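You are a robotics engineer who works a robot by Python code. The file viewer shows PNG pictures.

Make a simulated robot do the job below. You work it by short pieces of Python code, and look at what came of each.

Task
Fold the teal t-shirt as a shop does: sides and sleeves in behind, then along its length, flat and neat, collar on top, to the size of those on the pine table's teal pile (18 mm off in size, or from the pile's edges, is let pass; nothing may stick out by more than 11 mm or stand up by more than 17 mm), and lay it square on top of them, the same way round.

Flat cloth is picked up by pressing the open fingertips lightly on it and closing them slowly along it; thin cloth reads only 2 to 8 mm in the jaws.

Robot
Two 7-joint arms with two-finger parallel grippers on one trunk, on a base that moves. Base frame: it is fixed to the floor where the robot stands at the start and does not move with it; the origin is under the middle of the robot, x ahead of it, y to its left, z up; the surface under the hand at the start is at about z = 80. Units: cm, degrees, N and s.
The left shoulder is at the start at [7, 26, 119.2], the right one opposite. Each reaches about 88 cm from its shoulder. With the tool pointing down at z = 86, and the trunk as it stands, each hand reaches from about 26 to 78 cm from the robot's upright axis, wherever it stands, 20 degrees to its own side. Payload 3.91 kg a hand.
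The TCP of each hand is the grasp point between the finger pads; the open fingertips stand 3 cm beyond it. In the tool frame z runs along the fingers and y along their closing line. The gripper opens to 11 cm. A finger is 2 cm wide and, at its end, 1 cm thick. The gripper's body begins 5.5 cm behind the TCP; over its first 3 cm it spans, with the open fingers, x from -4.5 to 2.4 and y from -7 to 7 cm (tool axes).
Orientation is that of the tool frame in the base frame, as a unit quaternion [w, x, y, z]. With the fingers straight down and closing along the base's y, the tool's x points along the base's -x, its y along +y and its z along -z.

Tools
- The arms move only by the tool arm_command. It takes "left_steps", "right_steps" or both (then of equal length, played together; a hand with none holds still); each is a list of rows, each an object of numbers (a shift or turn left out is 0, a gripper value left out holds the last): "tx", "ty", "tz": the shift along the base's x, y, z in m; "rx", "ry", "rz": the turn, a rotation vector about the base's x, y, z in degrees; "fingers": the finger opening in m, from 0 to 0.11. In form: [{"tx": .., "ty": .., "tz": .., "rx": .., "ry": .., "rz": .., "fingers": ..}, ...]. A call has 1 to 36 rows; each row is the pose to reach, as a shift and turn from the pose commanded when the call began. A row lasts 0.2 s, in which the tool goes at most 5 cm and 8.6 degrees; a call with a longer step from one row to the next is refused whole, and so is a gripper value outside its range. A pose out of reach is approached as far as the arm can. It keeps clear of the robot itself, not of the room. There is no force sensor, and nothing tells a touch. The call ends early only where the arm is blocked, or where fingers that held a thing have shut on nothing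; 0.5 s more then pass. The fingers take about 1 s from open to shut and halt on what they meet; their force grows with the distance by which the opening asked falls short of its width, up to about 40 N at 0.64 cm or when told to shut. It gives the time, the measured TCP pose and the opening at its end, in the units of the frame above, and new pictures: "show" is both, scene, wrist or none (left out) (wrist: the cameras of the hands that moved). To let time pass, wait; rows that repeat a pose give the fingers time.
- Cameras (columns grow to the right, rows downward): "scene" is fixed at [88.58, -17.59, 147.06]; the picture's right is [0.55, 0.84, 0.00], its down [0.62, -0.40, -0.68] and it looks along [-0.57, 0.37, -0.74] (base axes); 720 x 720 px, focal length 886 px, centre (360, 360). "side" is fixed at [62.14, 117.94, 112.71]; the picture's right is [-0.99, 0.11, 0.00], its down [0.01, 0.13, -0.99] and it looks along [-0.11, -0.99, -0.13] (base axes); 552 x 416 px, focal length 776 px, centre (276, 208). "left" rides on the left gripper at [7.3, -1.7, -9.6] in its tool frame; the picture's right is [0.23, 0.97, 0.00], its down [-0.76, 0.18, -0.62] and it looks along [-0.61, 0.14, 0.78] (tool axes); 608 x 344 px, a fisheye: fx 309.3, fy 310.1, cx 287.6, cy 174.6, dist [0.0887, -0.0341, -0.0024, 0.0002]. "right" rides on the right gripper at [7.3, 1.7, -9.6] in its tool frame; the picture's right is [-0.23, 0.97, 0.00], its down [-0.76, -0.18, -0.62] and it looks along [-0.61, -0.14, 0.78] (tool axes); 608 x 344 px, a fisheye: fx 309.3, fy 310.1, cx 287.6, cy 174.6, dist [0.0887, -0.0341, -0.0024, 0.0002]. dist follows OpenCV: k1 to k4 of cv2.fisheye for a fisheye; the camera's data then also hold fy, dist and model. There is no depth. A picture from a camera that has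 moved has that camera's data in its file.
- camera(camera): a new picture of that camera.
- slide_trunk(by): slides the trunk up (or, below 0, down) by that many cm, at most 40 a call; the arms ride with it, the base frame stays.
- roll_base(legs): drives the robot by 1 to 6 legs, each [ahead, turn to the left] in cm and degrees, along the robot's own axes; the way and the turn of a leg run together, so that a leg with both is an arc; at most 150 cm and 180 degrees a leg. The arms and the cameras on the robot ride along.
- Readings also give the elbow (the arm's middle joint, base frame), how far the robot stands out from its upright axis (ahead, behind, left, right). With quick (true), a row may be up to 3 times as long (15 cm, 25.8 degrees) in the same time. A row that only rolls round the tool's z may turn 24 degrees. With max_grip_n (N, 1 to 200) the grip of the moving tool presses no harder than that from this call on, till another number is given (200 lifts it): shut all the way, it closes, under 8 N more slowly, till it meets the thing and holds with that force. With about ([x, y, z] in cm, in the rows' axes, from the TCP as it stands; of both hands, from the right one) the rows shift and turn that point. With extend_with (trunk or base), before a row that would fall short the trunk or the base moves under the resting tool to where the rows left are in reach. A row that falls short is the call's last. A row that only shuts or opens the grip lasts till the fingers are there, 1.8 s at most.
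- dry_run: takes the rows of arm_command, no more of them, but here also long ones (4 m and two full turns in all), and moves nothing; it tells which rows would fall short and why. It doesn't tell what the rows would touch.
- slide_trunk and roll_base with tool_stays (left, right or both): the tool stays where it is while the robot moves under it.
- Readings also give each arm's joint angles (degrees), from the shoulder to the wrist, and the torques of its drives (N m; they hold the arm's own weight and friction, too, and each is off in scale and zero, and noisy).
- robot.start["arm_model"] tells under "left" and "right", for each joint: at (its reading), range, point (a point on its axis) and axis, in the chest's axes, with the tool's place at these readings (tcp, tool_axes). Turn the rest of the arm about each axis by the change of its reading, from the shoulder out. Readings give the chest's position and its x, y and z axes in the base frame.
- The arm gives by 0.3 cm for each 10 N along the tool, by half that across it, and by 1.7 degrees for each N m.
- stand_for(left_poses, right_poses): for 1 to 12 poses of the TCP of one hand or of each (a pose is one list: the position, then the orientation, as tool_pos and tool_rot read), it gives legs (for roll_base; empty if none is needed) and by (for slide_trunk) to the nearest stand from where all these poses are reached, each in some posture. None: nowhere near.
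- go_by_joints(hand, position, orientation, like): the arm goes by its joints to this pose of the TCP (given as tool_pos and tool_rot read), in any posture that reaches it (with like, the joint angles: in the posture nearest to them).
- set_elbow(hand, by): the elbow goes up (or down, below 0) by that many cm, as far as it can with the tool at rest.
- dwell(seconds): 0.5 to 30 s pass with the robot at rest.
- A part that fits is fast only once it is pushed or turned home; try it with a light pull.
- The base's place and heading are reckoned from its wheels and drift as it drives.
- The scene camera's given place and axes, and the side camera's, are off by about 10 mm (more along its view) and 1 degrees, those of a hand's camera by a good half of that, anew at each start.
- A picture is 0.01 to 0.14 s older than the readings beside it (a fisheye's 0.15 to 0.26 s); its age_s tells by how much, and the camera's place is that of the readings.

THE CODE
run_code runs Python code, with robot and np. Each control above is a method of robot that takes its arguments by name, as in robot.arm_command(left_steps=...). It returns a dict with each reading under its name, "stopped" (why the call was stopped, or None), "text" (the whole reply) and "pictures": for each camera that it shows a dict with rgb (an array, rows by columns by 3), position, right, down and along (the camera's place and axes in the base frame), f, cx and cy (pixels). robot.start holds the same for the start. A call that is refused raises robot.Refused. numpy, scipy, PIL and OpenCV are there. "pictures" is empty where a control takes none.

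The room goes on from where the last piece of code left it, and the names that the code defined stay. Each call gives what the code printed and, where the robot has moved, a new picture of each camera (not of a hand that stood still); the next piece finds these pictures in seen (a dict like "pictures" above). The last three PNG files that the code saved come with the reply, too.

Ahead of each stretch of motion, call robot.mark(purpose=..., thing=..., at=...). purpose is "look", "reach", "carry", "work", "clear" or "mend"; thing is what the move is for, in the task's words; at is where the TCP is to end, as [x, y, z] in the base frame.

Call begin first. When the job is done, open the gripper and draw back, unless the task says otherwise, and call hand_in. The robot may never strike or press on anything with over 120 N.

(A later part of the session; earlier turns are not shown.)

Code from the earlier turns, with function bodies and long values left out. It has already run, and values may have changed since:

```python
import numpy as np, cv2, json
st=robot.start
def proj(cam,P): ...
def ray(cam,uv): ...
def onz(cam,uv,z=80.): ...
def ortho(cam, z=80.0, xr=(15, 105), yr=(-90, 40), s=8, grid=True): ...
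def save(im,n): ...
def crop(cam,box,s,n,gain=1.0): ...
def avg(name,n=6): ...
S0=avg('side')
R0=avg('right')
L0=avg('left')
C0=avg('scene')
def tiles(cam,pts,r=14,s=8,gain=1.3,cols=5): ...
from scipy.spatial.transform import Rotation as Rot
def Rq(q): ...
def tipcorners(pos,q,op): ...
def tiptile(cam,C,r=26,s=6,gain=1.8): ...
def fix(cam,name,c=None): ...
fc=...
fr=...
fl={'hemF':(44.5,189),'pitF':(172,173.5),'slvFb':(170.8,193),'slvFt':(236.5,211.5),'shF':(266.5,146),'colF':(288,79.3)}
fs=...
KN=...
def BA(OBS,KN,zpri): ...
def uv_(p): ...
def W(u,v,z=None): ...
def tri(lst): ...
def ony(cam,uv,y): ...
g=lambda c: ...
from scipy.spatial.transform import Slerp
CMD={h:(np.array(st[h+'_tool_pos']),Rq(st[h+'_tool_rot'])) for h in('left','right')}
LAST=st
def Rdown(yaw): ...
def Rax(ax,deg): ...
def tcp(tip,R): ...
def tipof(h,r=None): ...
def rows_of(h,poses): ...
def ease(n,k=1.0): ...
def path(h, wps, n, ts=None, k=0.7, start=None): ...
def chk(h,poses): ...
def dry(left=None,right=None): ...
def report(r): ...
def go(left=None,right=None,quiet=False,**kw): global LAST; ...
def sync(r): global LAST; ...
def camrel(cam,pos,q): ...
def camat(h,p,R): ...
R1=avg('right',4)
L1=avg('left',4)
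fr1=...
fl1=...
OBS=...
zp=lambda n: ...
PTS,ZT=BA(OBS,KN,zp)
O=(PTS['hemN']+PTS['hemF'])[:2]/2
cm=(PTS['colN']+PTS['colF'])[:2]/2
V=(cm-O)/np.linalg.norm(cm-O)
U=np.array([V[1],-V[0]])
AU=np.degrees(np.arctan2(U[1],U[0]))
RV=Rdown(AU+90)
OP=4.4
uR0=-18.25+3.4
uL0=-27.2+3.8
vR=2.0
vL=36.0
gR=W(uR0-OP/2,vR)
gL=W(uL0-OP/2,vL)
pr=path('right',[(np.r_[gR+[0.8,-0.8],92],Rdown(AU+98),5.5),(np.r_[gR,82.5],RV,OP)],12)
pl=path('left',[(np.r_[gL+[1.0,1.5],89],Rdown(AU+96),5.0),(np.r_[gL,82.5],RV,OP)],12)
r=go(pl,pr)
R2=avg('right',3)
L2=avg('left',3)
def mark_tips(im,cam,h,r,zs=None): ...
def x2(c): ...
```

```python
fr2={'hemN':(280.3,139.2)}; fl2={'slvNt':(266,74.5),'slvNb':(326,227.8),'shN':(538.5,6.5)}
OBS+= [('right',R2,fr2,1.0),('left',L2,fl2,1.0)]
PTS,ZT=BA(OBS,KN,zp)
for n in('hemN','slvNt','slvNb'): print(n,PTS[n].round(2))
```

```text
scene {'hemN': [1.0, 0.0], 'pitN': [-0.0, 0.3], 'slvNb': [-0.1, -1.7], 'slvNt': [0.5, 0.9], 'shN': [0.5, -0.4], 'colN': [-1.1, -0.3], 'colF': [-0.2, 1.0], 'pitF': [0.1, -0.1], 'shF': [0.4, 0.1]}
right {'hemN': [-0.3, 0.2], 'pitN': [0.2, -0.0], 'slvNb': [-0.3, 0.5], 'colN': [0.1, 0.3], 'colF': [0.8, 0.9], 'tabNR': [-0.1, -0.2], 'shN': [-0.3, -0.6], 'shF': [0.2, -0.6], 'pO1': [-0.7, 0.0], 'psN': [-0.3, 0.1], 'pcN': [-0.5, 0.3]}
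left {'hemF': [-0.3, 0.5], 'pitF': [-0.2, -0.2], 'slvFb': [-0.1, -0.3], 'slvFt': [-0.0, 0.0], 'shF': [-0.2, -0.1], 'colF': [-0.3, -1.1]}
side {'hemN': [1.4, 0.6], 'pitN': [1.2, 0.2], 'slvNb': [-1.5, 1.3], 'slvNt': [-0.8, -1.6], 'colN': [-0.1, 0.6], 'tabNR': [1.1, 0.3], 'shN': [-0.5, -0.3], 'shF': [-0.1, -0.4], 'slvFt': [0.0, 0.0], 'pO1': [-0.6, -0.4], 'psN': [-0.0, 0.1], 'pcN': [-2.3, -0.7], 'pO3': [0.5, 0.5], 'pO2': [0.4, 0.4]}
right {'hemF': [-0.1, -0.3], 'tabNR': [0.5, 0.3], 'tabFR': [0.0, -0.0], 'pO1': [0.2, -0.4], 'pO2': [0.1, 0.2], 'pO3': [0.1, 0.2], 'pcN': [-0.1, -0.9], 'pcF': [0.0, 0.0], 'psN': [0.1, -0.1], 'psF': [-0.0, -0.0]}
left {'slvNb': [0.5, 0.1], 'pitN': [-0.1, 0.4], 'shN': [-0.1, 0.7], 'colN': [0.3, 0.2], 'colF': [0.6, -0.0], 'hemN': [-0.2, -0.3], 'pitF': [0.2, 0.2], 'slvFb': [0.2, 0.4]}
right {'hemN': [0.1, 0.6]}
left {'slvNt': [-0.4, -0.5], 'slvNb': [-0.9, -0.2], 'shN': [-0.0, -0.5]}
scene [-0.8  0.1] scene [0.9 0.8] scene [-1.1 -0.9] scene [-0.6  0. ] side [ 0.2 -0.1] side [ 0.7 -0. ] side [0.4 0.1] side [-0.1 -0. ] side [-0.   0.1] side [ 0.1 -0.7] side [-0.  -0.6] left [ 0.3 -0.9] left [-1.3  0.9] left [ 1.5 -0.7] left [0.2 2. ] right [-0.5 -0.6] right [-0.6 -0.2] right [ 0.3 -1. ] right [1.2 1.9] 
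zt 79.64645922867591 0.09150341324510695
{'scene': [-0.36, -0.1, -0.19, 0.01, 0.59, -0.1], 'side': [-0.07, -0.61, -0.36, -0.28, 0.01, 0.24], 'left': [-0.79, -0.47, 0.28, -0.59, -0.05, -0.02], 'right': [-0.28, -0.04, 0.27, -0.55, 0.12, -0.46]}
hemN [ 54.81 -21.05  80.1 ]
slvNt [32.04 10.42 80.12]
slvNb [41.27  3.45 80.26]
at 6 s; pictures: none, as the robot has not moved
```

```python
robot.mark(purpose='reach',thing='teal t-shirt, near hem corner and sleeve',at=[float(gR[0]),float(gR[1]),82.5])
zt0=79.5
pr=path('right',[(np.r_[gR,zt0],RV,None)],5,k=1); pl=path('left',[(np.r_[gL,zt0],RV,None)],5,k=1)
r=go(pl,pr)
```

```text
left tip [34.86  9.68 80.14] err [-0.06 -0.06  0.64] [ 0.3 -0.8  0.1] open 4.33 
   q [98.3, 3.9, -125.7, 126.8, -56.7, -13.4, 137.7] tq [13.52, 0.9, 3.99, 0.63, 0.64, 0.39, 0.23] elbow [44.8, 26.1, 122.9]
right tip [ 55.16 -18.91  80.18] err [-0.02 -0.02  0.68] [-0.  -0.8 -0.1] open 4.38 
   q [98.0, 17.9, -127.3, 90.2, -54.9, 6.9, -129.0] tq [14.92, 0.29, 4.19, -0.58, 0.61, 0.14, 0.07] elbow [43.7, -35.3, 122.5]
t 6.8 stopped None chest [-0.27, 0.0, 119.2] base [0.28, 0.14, 0.1]
at 7 s; pictures: scene, right, left, side
```

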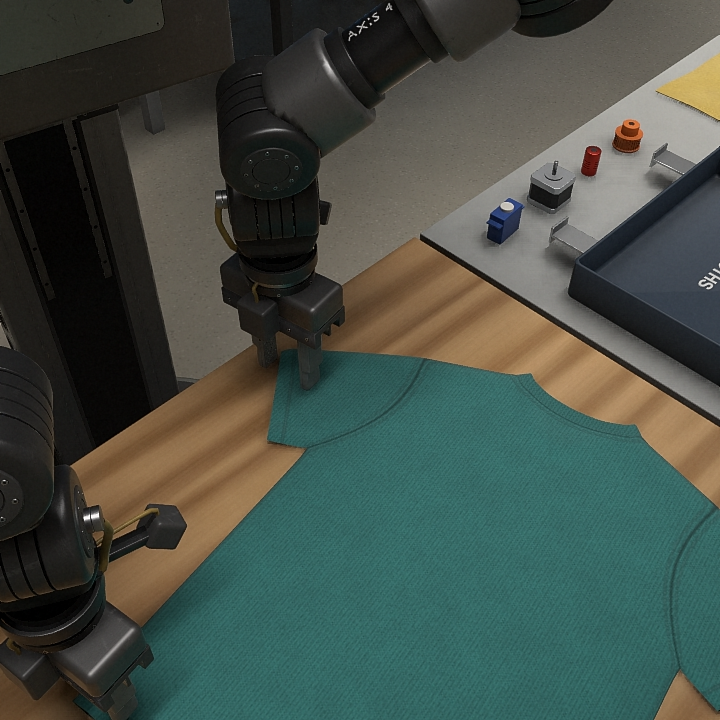

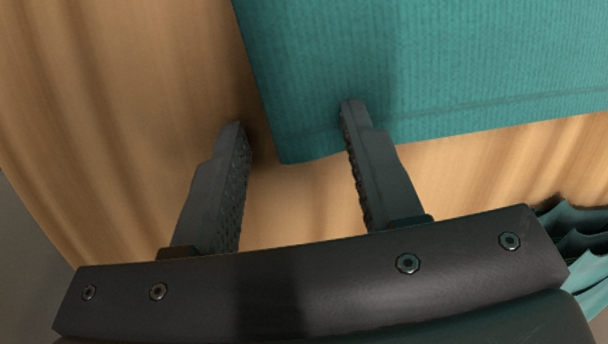

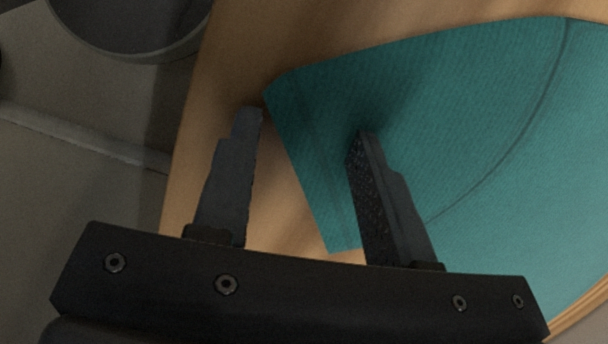

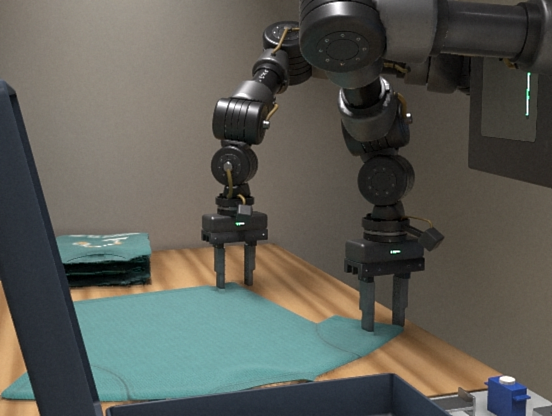

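```python
R3=avg('right',4); L3=avg('left',4); S3=avg('side',6); C3=avg('scene',6); st3=r
def zoom(c,box,s,gam=0.65):
    M=np.array([[s,0,-box[0]*s],[0,s,-box[1]*s]],float)
    return cv2.warpAffine(np.clip(255*(c['rgb']/255.)**gam,0,255).astype(np.uint8),M,(int((box[2]-box[0])*s),int((box[3]-box[1])*s)),flags=cv2.INTER_CUBIC)
save(np.vstack([np.hstack([zoom(S3,(345,295,425,350),8),zoom(S3,(195,255,275,310),8)]),np.hstack([zoom(C3,(245,340,335,402),640/90)[:440,:640],zoom(C3,(60,658,150,720),640/90)[:440,:640]])]),'a.png')
save(np.vstack([zoom(R3,(200,60,420,190),5),zoom(L3,(200,60,420,190),5)]),'b.png')
fr3={'hemN':(280,162.5)}; fl3={'slvNt':(262.5,92),'slvNb':(328,253)}
for c,h,f in((R3,'right',fr3),(L3,'left',fl3)):
    for n in f: print(n,proj(fix(c,h),PTS[n]).round(1),f[n])
```

```text
hemN [279.6 164.2] (280, 162.5)
slvNt [261.4  93. ] (262.5, 92)
slvNb [327.4 253.5] (328, 253)
at 7 s; pictures: a.png, b.png
```

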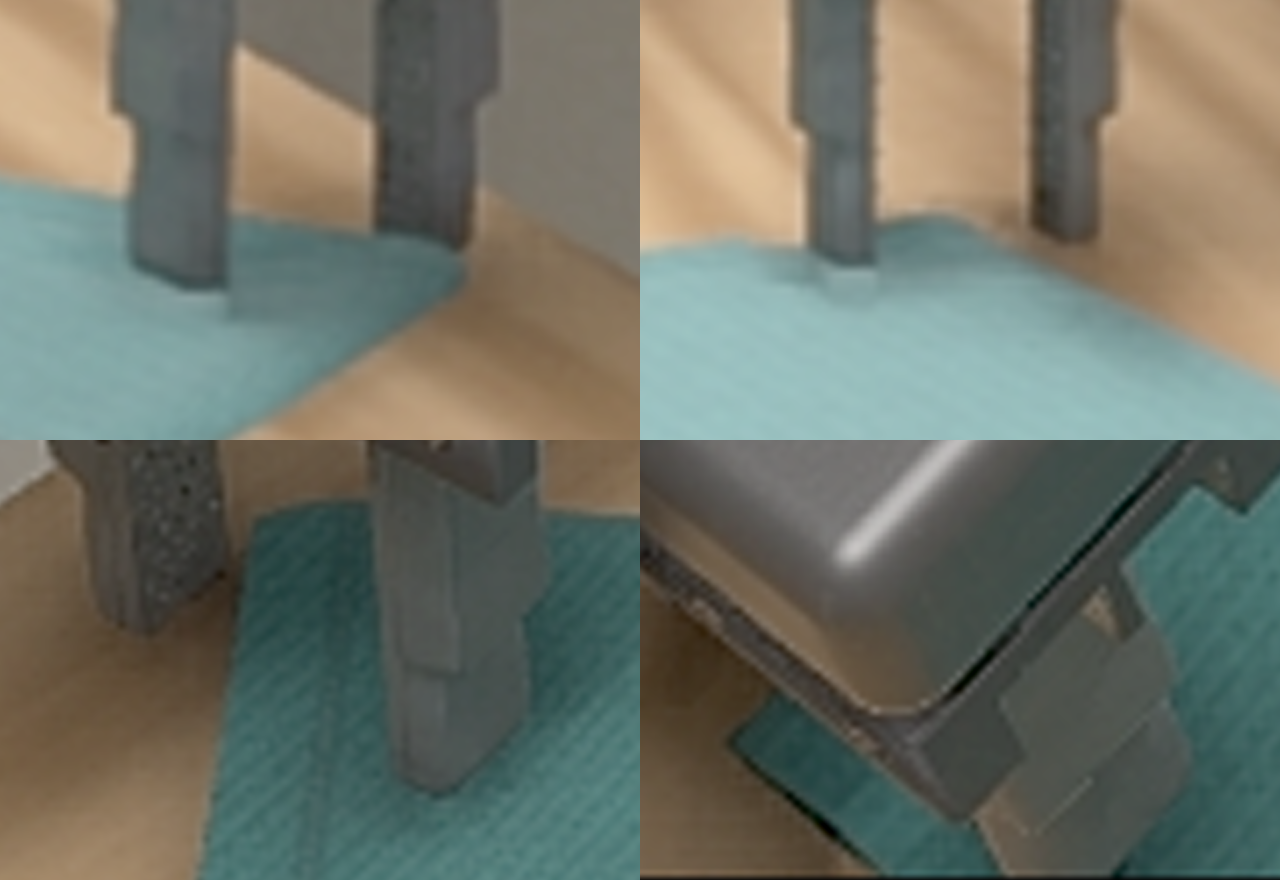

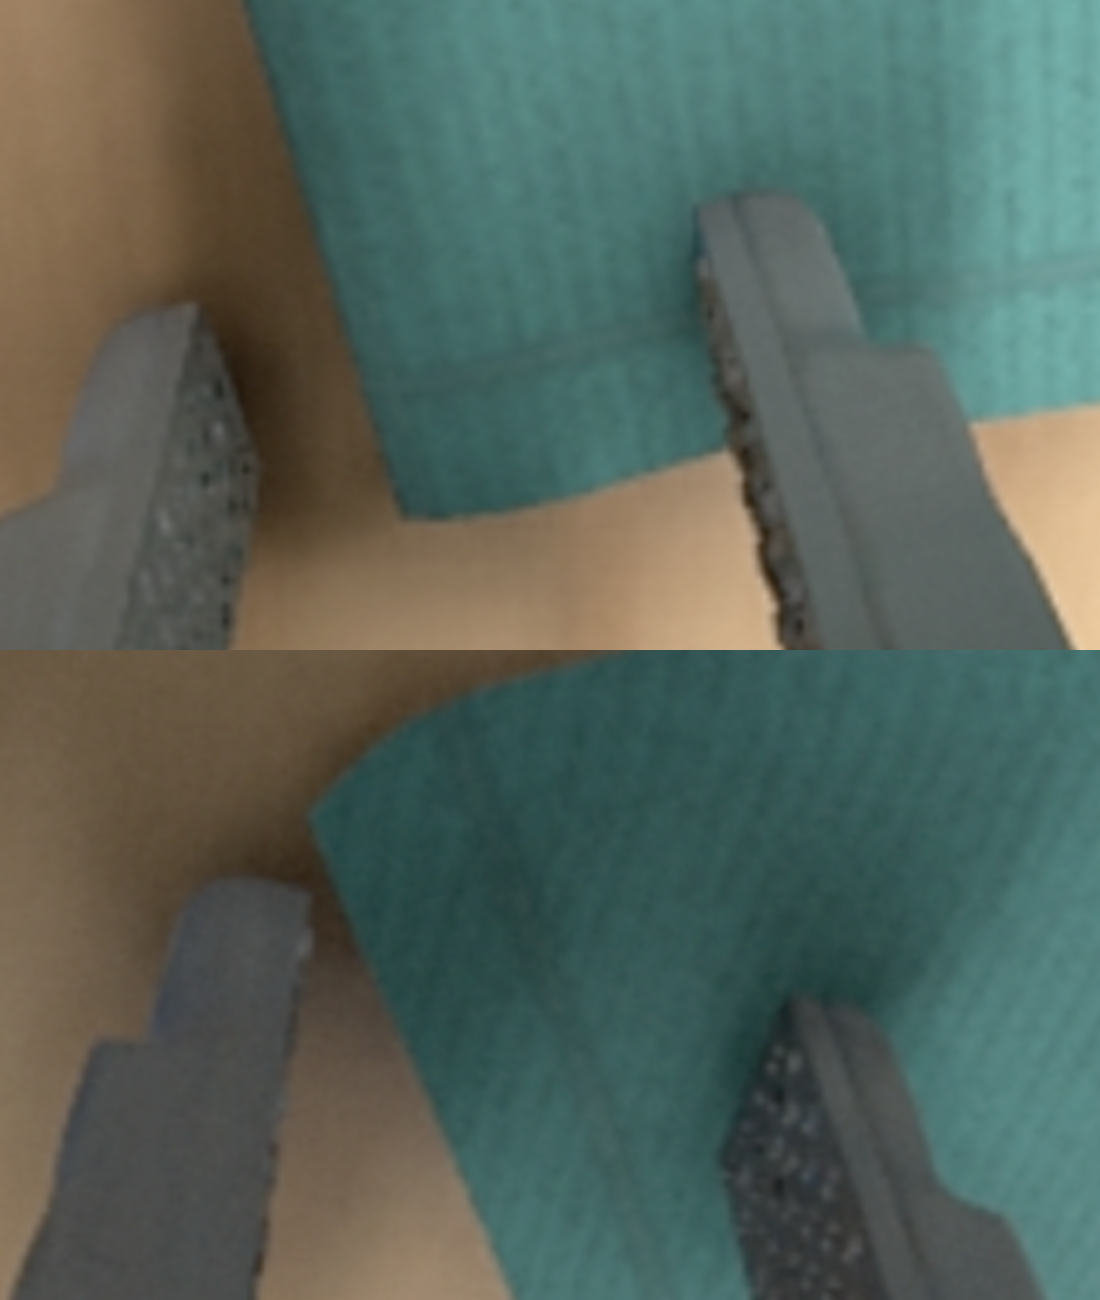

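```python
def pinch(I,dirin,Rbase,op0,n=9,lean=3.0,op_end=0.0,keep=1.0):
    # I: inner pad's tip edge (fixed); dirin: horizontal unit vector from outer to inner finger
    d3=np.r_[dirin,0]; ax=np.cross(d3,[0,0,1.]); out=[]
    for i in range(n+1):
        op=op0+(op_end-op0)*i/n
        T=Rax(ax,lean)
        opl=op0+(op_end-op0)*max(i-0.3,0)/n
        tip=np.asarray(I)-T.apply(d3)*(max(opl,0.5)*keep+op0*(1-keep))/2
        R=T*Rbase; out.append((tcp(tip,R),R,op))
    return out
pr=pinch(W(uR0,vR,79.8),U,RV,OP); pl=pinch(W(uL0,vL,79.8),U,RV,OP)
pr.append(pr[-1]); pl.append(pl[-1])
print(pr[0][1].apply([0,0,1]),chk('right',pr))
robot.mark(purpose='work',thing='teal t-shirt: pinch the near hem corner and sleeve',at=[float(x) for x in pr[-1][0]])
r=go(pl,pr)
R4=avg('right',3); L4=avg('left',3); S4=avg('side',4); C4=avg('scene',3)
save(np.vstack([np.hstack([zoom(S4,(345,295,425,350),8),zoom(S4,(195,255,275,310),8)]),np.hstack([zoom(C4,(245,340,335,402),640/90)[:440,:640],zoom(C4,(60,658,150,720),640/90)[:440,:640]])]),'a.png')
save(np.vstack([zoom(R4,(200,60,420,190),5),zoom(L4,(200,60,420,190),5)]),'b.png')
```

```text
[ 0.04879333  0.01892784 -0.99862953] [0.2 3. ]
left tip [36.51 10.31 80.16] err [-0.18 -0.11  0.38] [-0.2  0.1 -0.2] open 0.29 
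   q [98.8, 4.5, -126.1, 125.9, -57.6, -14.3, 136.2] tq [16.65, 1.65, 4.12, -0.04, 0.04, -0.12, 0.22] elbow [44.8, 26.5, 123.1]
right tip [ 56.83 -18.19  80.21] err [-0.14 -0.01  0.43] [ 0.  -0.   0.1] open 0.36 
   q [97.7, 17.5, -126.9, 88.3, -53.7, 6.1, -130.1] tq [18.21, 0.5, 4.93, -1.45, 0.33, -0.14, 0.15] elbow [43.8, -35.0, 122.3]
t 9.6 stopped None chest [-0.18, -0.0, 119.14] base [0.28, 0.14, 0.1]
at 10 s; pictures: scene, right, left, side, a.png, b.png
```

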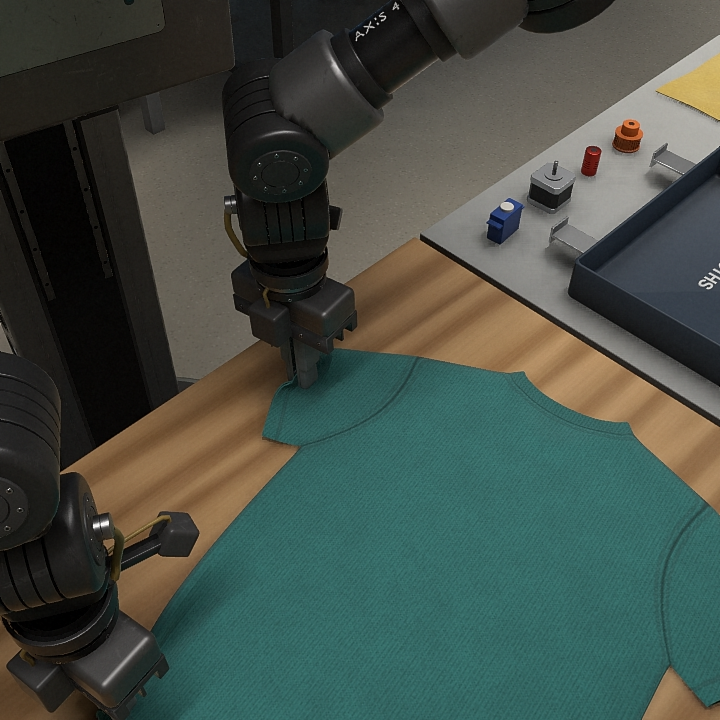

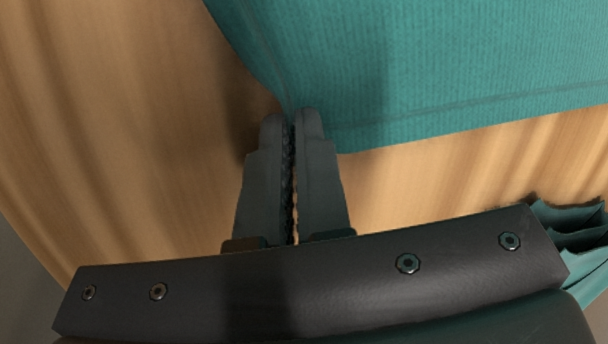

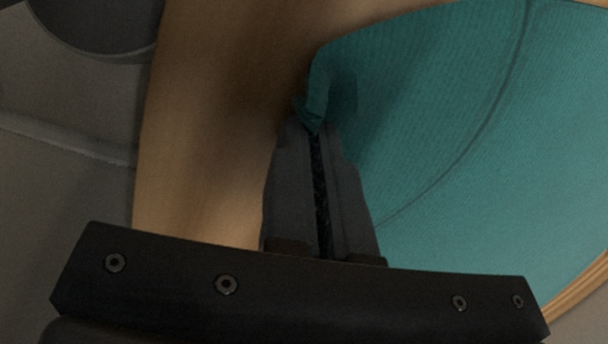

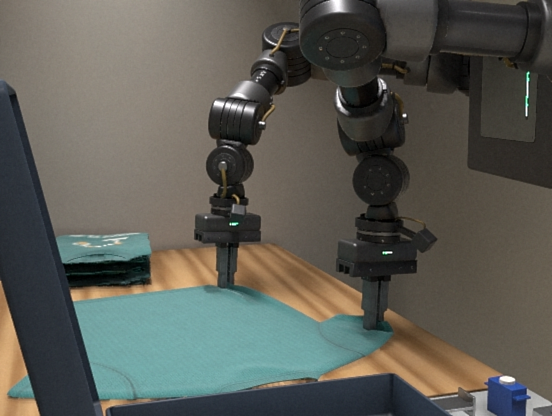

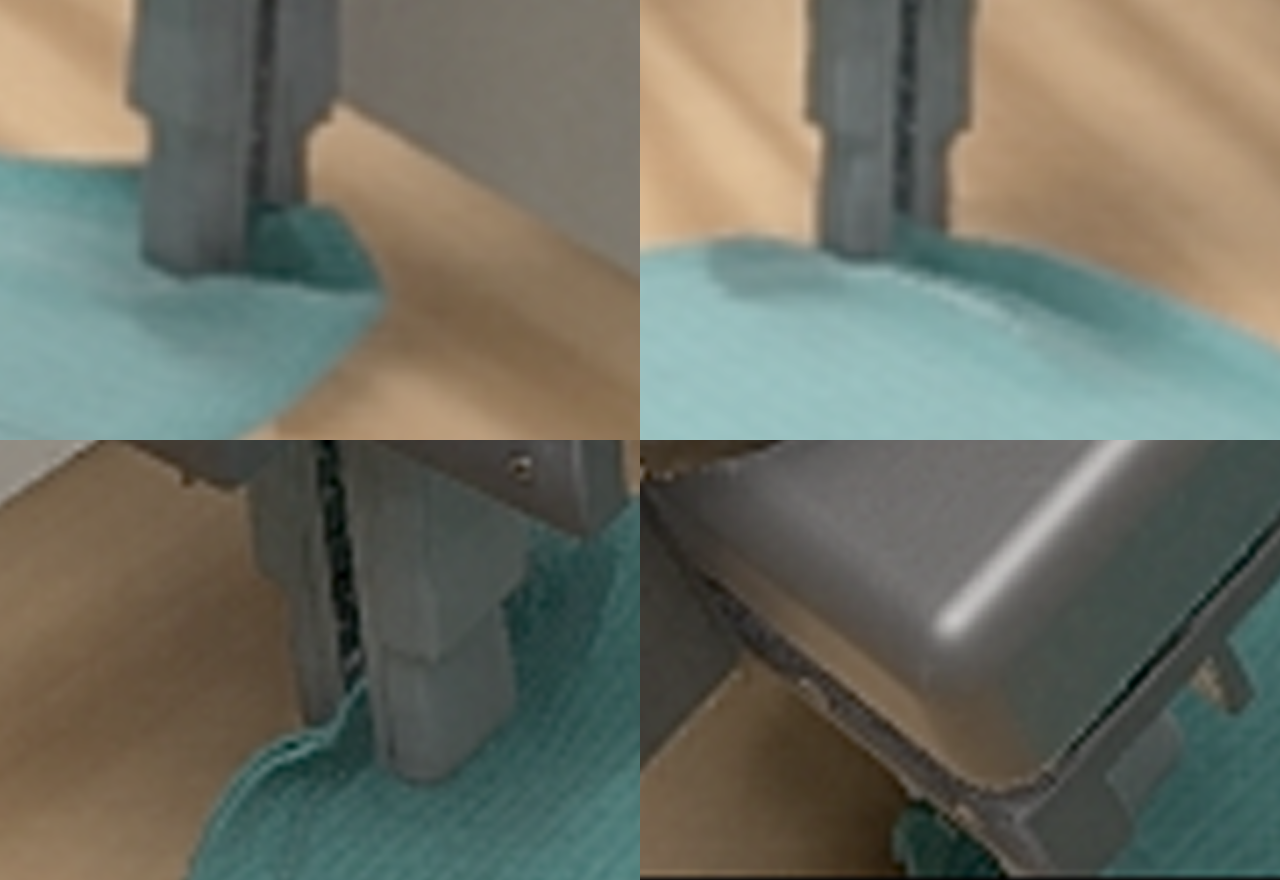

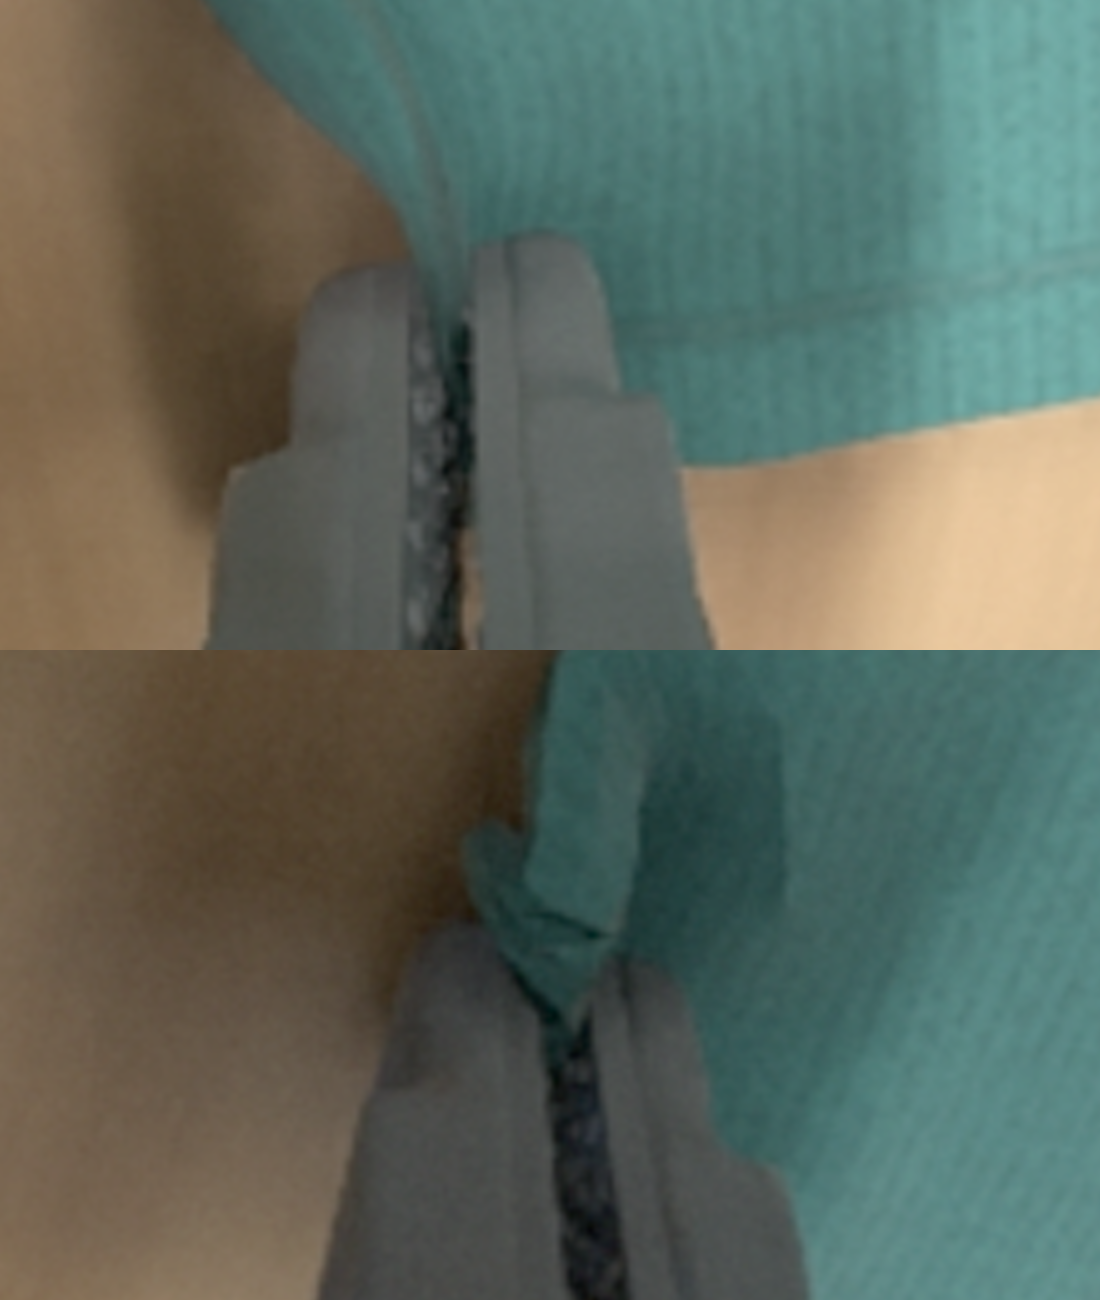

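```python
def orthoS(cam,z=80.2,ur=(-32,32),vr=(-8,56),s=14,step=5,frame=None):
    # shirt frame: up=+u, left=+v
    O_,U_,V_=frame or (O,U,V)
    us=ur[1]-np.arange(int((ur[1]-ur[0])*s))/s; vs=vr[1]-np.arange(int((vr[1]-vr[0])*s))/s
    A,B=np.meshgrid(us,vs,indexing='ij')
    P=np.concatenate([O_+A[...,None]*U_+B[...,None]*V_,np.full(A.shape+(1,),z)],-1)
    uv=proj(cam,P).astype(np.float32)
    im=np.ascontiguousarray(cv2.remap(np.clip(255*(cam['rgb']/255.)**0.8,0,255).astype(np.uint8),uv[...,0],uv[...,1],cv2.INTER_CUBIC)); ov=im.copy()
    for x in range(int(np.ceil(ur[0]/step))*step,int(ur[1])+1,step):
        r_=int(round((ur[1]-x)*s)); cv2.line(ov,(0,r_),(im.shape[1],r_),(255,255,255),1)
        for q in(im,ov): cv2.putText(q,str(x),(2,r_-2),0,0.45,(255,255,0),1)
    for y in range(int(np.ceil(vr[0]/step))*step,int(vr[1])+1,step):
        c=int(round((vr[1]-y)*s)); cv2.line(ov,(c,0),(c,im.shape[0]),(255,255,255),1)
        for q in(im,ov): cv2.putText(q,str(y),(c+2,12),0,0.45,(255,255,0),1)
    return cv2.addWeighted(im,0.75,ov,0.25,0)
Cf=fix(C4,'scene')
f4={'colN':(524.5,371.5),'colF':(628.5,422.5),'pitF':(670,665),'pitN':(301,446)}
save(tiles(C4,f4,cols=4),'b.png')
for n in f4: print(n,uv_(onz(Cf,f4[n],80.15)).round(2),'was',uv_(onz(fix(C0,'scene'),fc[n],80.15)).round(2))
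for h in('left','right'): print(h,uv_(tipof(h)).round(2))
save(orthoS(Cf),'a.png')
# shift of the far hem edge, from the side camera's silhouette and weave in the scene picture
def shift(a,b,box):
    A=cv2.cvtColor(a[box[1]:box[3],box[0]:box[2]],cv2.COLOR_RGB2GRAY).astype(np.float32); B=cv2.cvtColor(b[box[1]:box[3],box[0]:box[2]],cv2.COLOR_RGB2GRAY).astype(np.float32)
    return cv2.phaseCorrelate(A,B,cv2.createHanningWindow(A.shape[::-1],cv2.CV_32F))
for (u,v) in [(300,660),(400,560),(550,640),(520,480)]:
    d,q=shift(C3['rgb'],C4['rgb'],(u-56,v-56,u+56,v+56)); a=uv_(onz(Cf,(u,v),80.2)); print(a.round(1),(uv_(onz(Cf,(u+d[0],v+d[1]),80.2))-a).round(2),round(q,2))
```

```text
colN [-6.19 49.93] was [-5.6  50.14]
colF [ 5.16 49.93] was [ 5.77 50.14]
pitF [17.74 29.16] was [18.46 29.33]
pitN [-18.86  29.22] was [-18.3   29.41]
left [-23.86  35.96]
right [-15.23   2.04]
[-6.1 12.6] [-0.67 -0.02] 0.62
[-4.6 24.5] [-0.71 -0.08] 0.59
[ 9.1 25.5] [-0.75 -0.1 ] 0.61
[-0.2 37.8] [-0.74 -0.15] 0.66
at 10 s; pictures: b.png, a.png
```

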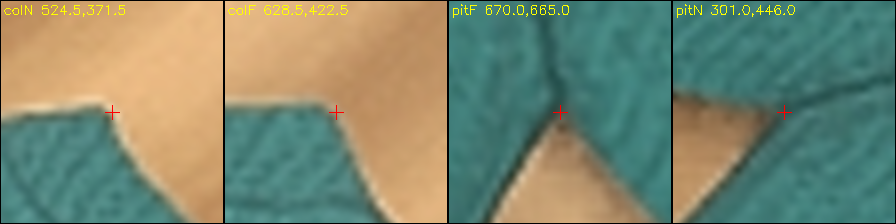

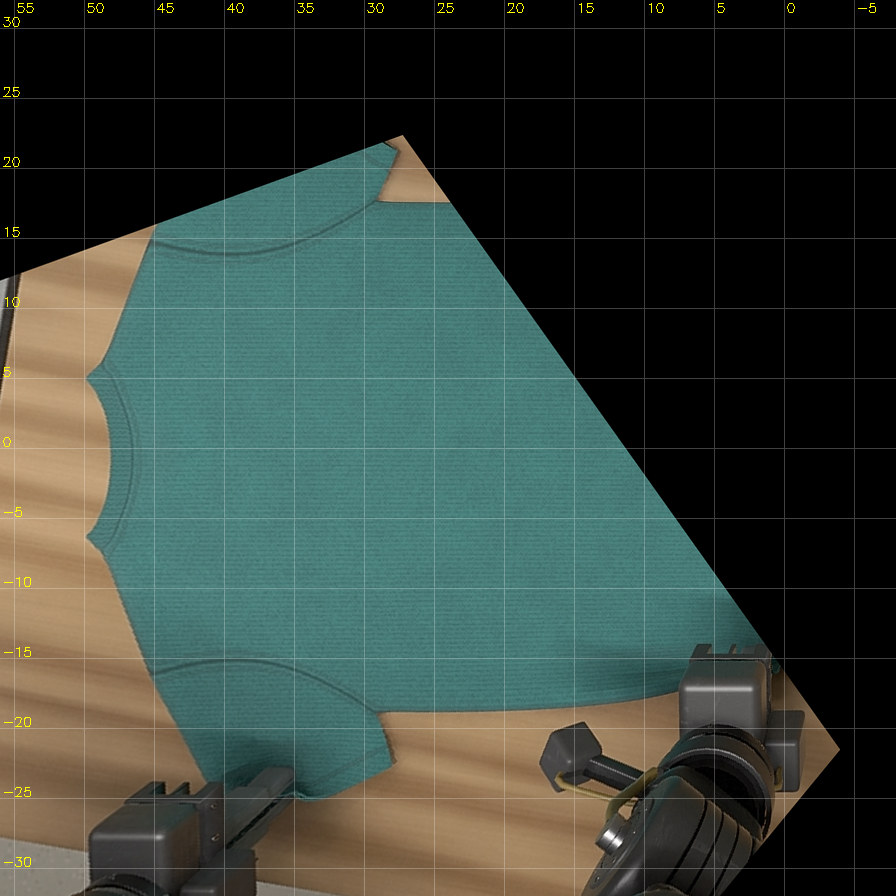

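```python
def arc(p0,p1,R0_,R1_,hgt,n,k=0.8,zpow=1.0):
    s=ease(n,k); out=[]; sl=Slerp([0,1],Rot.concatenate([R0_,R1_]))
    for t in s:
        t=min(t,1.0); a=np.pi*t; w=(1-np.cos(a))/2
        tip=np.asarray(p0)*(1-w)+np.asarray(p1)*w+np.array([0,0,hgt*max(np.sin(a),0)**zpow]); R=sl(t)
        out.append((tcp(tip,R),R,None))
    return out
def cmdtip(h): return CMD[h][0]+CMD[h][1].apply([0,0,3.])
for tR,tL in[(18,32),(14,28)]:
    pr=arc(np.r_[cmdtip('right')[:2],80.1],W(-5.7,vR,81.6),CMD['right'][1],Rax(V,tR)*RV,3.6,20)
    pl=arc(np.r_[cmdtip('left')[:2],80.1],W(2.9,vL,81.7),CMD['left'][1],Rax(V,tL)*RV,10.8,20)
    print([round(np.linalg.norm((a[0]+a[1].apply([0,0,3]))-(b[0]+b[1].apply([0,0,3]))),1) for a,b in zip(pl,pr)])
    dry(pl,pr)
```

```text
[np.float64(35.1), np.float64(35.1), np.float64(35.0), np.float64(35.0), np.float64(35.0), np.float64(34.9), np.float64(34.9), np.float64(34.8), np.float64(34.8), np.float64(34.8), np.float64(34.8), np.float64(34.8), np.float64(34.9), np.float64(35.0), np.float64(35.0), np.float64(35.0), np.float64(35.1), np.float64(35.1), np.float64(35.1), np.float64(35.1)]
left max step [3.2 2.5]
right max step [1.2 1.5]
left hand would fall short: row 16, 17, 18, 19, 20 (row 16: joint 3 at its end (1 is at the shoulder); short by 2.0 cm and 2.0 degrees; another posture of the arm reaches the last pose; with extend_with the robot looks for a place from which the rows are in reach)
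right hand would fall short: row 14, 15, 16, 17, 18, 19, 20 (row 14: joint 3 at its end (1 is at the shoulder); short by 1.1 cm and 2.0 degrees; another posture of the arm reaches the last pose; with extend_with the robot looks for a place from which the rows are in reach)
[np.float64(35.1), np.float64(35.1), np.float64(35.0), np.float64(35.0), np.float64(35.0), np.float64(34.9), np.float64(34.9), np.float64(34.8), np.float64(34.8), np.float64(34.8), np.float64(34.8), np.float64(34.8), np.float64(34.9), np.float64(35.0), np.float64(35.0), np.float64(35.0), np.float64(35.1), np.float64(35.1), np.float64(35.1), np.float64(35.1)]
left max step [3.1 2.2]
right max step [1.2 1.2]
left hand would fall short: row 16, 17, 18, 19, 20 (row 16: joint 3 at its end (1 is at the shoulder); short by 0.6 cm and 1.0 degrees; another posture of the arm reaches the last pose; with extend_with the robot looks for a place from which the rows are in reach)
right hand would fall short: row 15, 16, 17, 18, 19, 20 (row 15: joint 3 at its end (1 is at the shoulder); short by 0.8 cm and 1.0 degrees; another posture of the arm reaches the last pose; with extend_with the robot looks for a place from which the rows are in reach)
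at 10 s; pictures: scene, side
```

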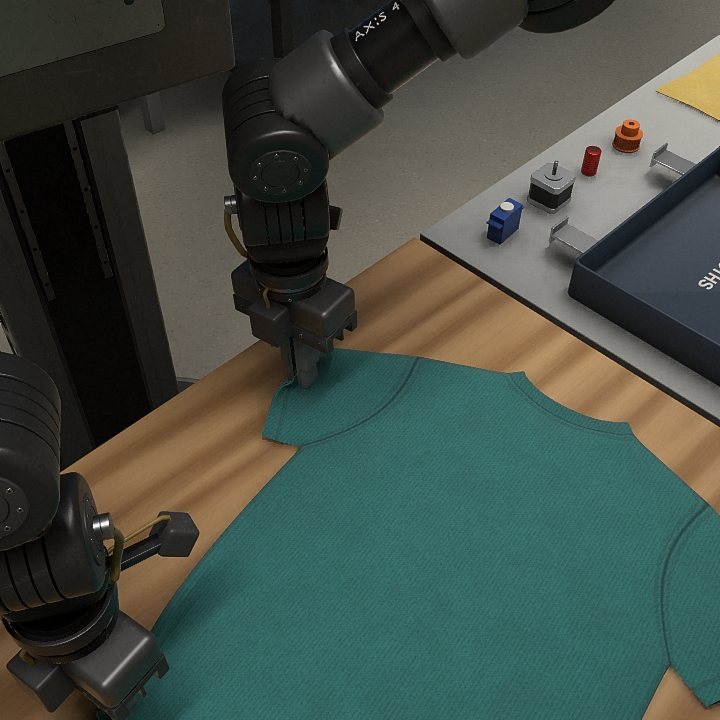

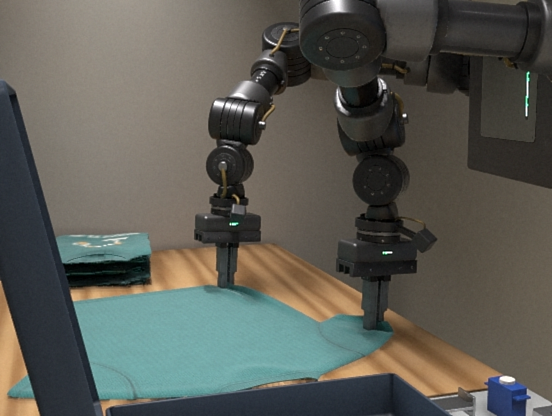

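```python
AM=st['arm_model']
def fk(h,q,allpts=False):
    m=AM[h]; R=np.eye(3); t=np.zeros(3); pts=[]; axs=[]
    for i in range(7):
        a=np.array(m['axis'][i]); a=a/np.linalg.norm(a); p=np.array(m['point'][i])
        pts.append(R@p+t); axs.append(R@a)
        Ri=Rot.from_rotvec(a*np.radians(q[i]-m['at'][i])).as_matrix()
        t=R@(p-Ri@p)+t; R=R@Ri
    P=R@np.array(m['tcp'])+t; T=R@np.array(m['tool_axes']).T
    return (P,T,np.array(pts),np.array(axs)) if allpts else (P,T)
def chestT(x,y,hd,z=119.2): return np.array([x,y,z]),Rot.from_euler('z',hd,degrees=True).as_matrix()
def ik(h,p,R,q0,ch,it=60,margin=3,wq=None):
    c,C=ch; pt=C.T@(p-c); Rt=C.T@R.as_matrix(); q=np.array(q0,float); rg=np.array(AM[h]['range']); lo=rg[:,0]+margin; hi=rg[:,1]-margin
    for k in range(it):
        P,T,pts,axs=fk(h,q,True); e=np.r_[pt-P,20*Rot.from_matrix(Rt@T.T).as_rotvec()]
        if np.linalg.norm(e)<0.03: break
        J=np.vstack([np.cross(axs,P-pts).T,20*axs.T]); w=np.ones(7)
        for _ in range(3):
            Jw=J*w; dq=np.degrees(w*(Jw.T@np.linalg.solve(Jw@Jw.T+1.0*np.eye(6),e)))
            bad=((q<=lo+1e-6)&(dq<0))|((q>=hi-1e-6)&(dq>0))
            if not bad.any(): break
            w[bad]=0
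        q=np.clip(q+dq*min(1,10/max(abs(dq).max(),1e-9)),lo,hi)
    return q,np.linalg.norm(e)
def track(h,poses,q0,ch):
    q=q0; out=[]
    for p in poses:
        q,e=ik(h,p[0],p[1],q,ch); out.append((q,e))
    return out
for h in('left','right'):
    P,T=fk(h,LAST[h+'_joint angles']); print(h,(np.array(LAST['chest position'])+np.array(LAST['chest axes']).T@P).round(2),LAST[h+'_tool_pos'])
for tR,tL in[(0,0),(5,15),(8,20),(10,24)]:
    pr=arc(np.r_[cmdtip('right')[:2],80.1],W(-5.7,vR,81.6),CMD['right'][1],Rax(V,tR)*RV,3.6,20)
    pl=arc(np.r_[cmdtip('left')[:2],80.1],W(2.9,vL,81.7),CMD['left'][1],Rax(V,tL)*RV,10.8,20)
    for h,ps in(('left',pl),('right',pr)):
        o=track(h,ps,LAST[h+'_joint angles'],chestT(0,0,0)); print(tR,tL,h,o[-1][0].round(0),round(o[-1][1],2))
    dry(pl,pr)
```

```text
left [36.36 10.25 83.17] [36.37, 10.26, 83.16]
right [ 56.59 -18.31  83.18] [56.68, -18.25, 83.21]
0 0 left [ 100.   13. -134.   74.  -52.   20.   86.] 0.0
0 0 right [  95.    1. -133.   53.  -56.   28. -143.] 0.0
left max step [3.  0.2]
right max step [1.1 0.2]
every row is in reach
5 15 left [  96.    6. -141.   53.  -53.   48.   75.] 0.01
5 15 right [  93.   -5. -141.   40.  -59.   41. -147.] 0.01
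left max step [3.1 1.3]
right max step [1.1 0.6]
every row is in reach
8 20 left [  89.   -0. -144.   33.  -66.   60.   59.] 0.05
8 20 right [  88.  -10. -144.   27.  -66.   48. -156.] 0.35
left max step [3.1 1.7]
right max step [1.1 0.8]
every row is in reach
10 24 left [  90.    1. -144.   37.  -62.   63.   63.] 1.33
10 24 right [  90.   -9. -144.   32.  -63.   48. -152.] 1.21
left max step [3.1 2. ]
right max step [1.1 0.9]
left hand would fall short: row 18, 19, 20 (row 18: joint 3 at its end (1 is at the shoulder); short by 1.2 cm and 1.0 degrees; another posture of the arm reaches the last pose; with extend_with the robot looks for a place from which the rows are in reach)
right hand would fall short: row 17, 18, 19, 20 (row 17: joint 3 at its end (1 is at the shoulder); short by 0.5 cm and 1.0 degrees; another posture of the arm reaches the last pose; with extend_with the robot looks for a place from which the rows are in reach)
at 10 s; pictures: scene, side
```

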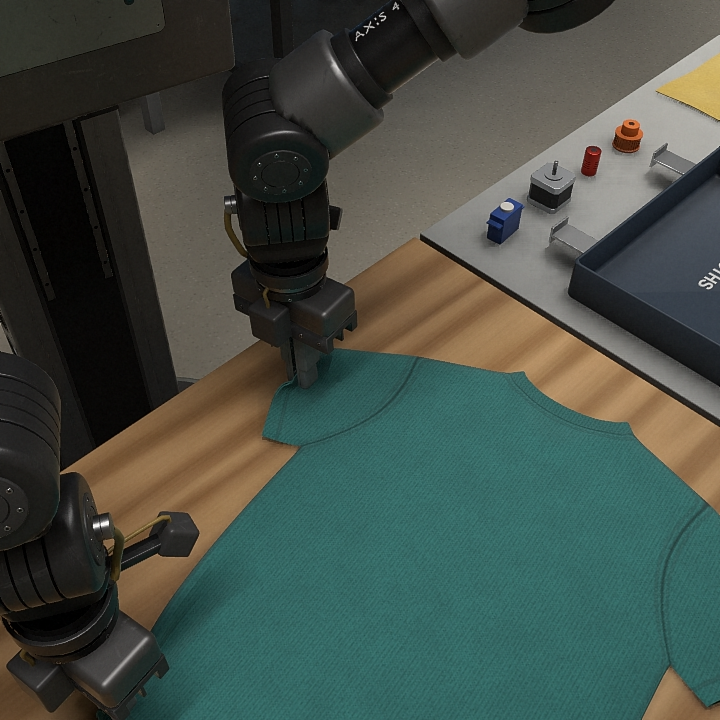

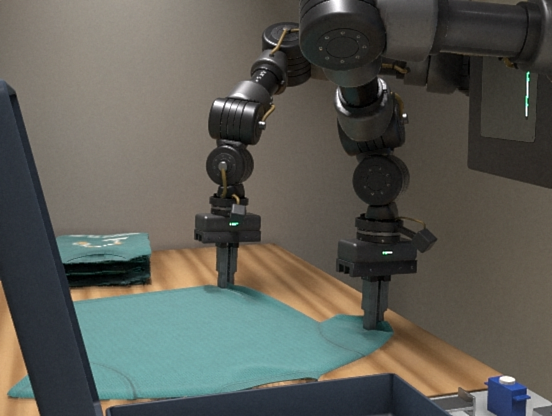

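```python
prA=arc(np.r_[cmdtip('right')[:2],80.1],W(-5.7,vR,81.5),CMD['right'][1],Rax(V,2)*RV,3.5,20)
plA=arc(np.r_[cmdtip('left')[:2],80.1],W(2.9,vL,81.6),CMD['left'][1],Rax(V,10)*RV,10.8,20)
robot.mark(purpose='work',thing='teal t-shirt: fold the near side and sleeve in',at=[float(x) for x in prA[-1][0]])
r=go(plA[:11],prA[:11])
```

```text
left tip [51.82 16.3  91.57] err [-0.06 -0.01  0.03] [ 0.1 -0.2 -0. ] open 0.29 
   q [112.5, 17.8, -125.4, 100.5, -57.9, 20.3, 101.9] tq [22.76, 0.93, 6.99, -2.59, 0.16, 0.09, 0.23] elbow [41.7, 35.1, 131.6]
right tip [ 62.26 -16.16  84.4 ] err [-0.07 -0.06  0.03] [0.  0.1 0.1] open 0.36 
   q [100.0, 8.9, -128.0, 70.1, -58.1, 21.1, -137.4] tq [23.54, 0.85, 5.49, -3.16, 0.16, -0.07, 0.11] elbow [44.5, -29.4, 123.9]
t 12.5 stopped None chest [-0.05, -0.05, 119.21] base [0.28, 0.14, 0.1]
at 13 s; pictures: scene, right, left, side
```

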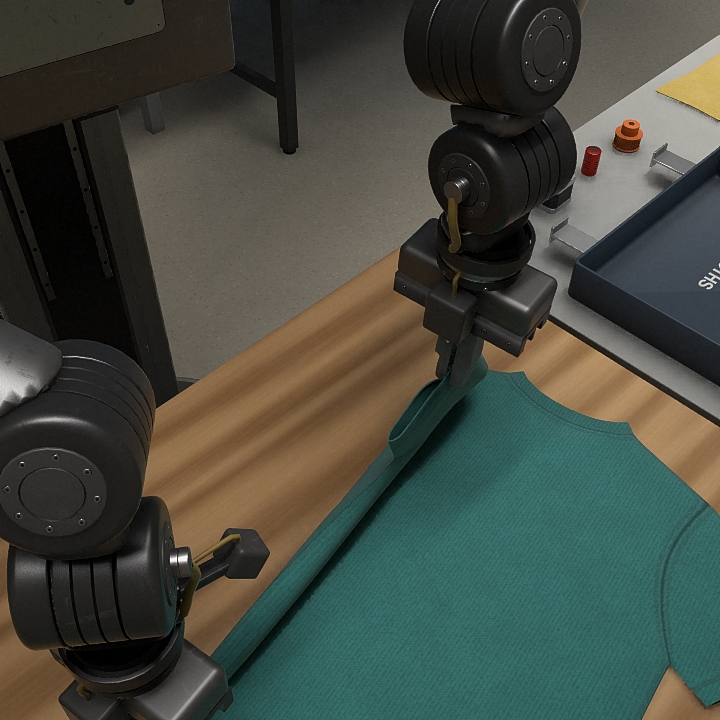

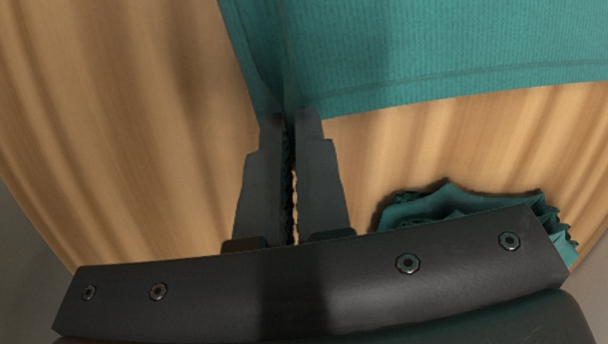

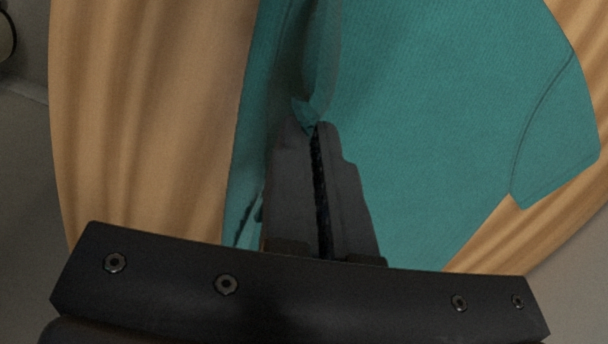

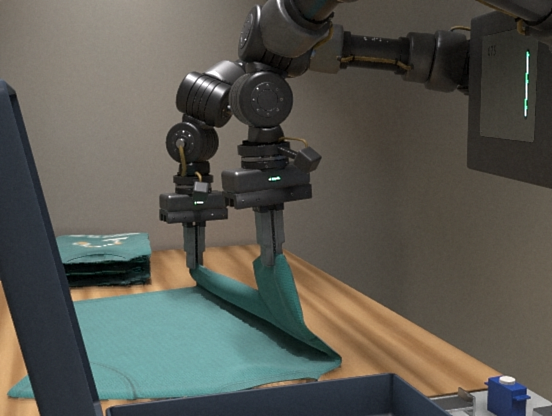

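```python
r=go(plA[11:18],prA[11:18])
C5=avg('scene',3); L5=avg('left',3); R5=avg('right',3); S5=avg('side',3)
for h in('left','right'): print(h,uv_(tipof(h)).round(2))
save(orthoS(fix(C5,'scene'),80.5,ur=(-20,25),s=16),'a.png')
save(np.vstack([orthoS(fix(L5,'left'),80.5,ur=(-20,12),s=16),orthoS(fix(R5,'right'),80.5,ur=(-20,5),s=16)]),'b.png')
```

```text
left tip [61.33 19.97 82.9 ] err [-0.03 -0.02 -0.03] [ 0.1 -0.1 -0. ] open 0.27 
   q [95.9, 11.1, -127.4, 60.1, -63.2, 31.3, 72.9] tq [26.69, 1.78, 5.55, -3.92, 0.1, 0.14, 0.22] elbow [44.6, 30.9, 121.3]
right tip [ 65.69 -14.8   81.91] err [-0.    0.   -0.02] [-0.1  0.1  0.1] open 0.36 
   q [94.5, -0.6, -134.7, 49.2, -57.6, 32.3, -144.5] tq [25.01, 1.78, 3.58, -4.37, -0.04, 0.03, 0.11] elbow [44.9, -23.4, 120.1]
t 15.1 stopped None chest [0.02, 0.01, 119.26] base [0.28, 0.14, 0.1]
left [ 2.77 36.  ]
right [-5.74  2.  ]
at 15 s; pictures: scene, right, left, side, a.png, b.png
```

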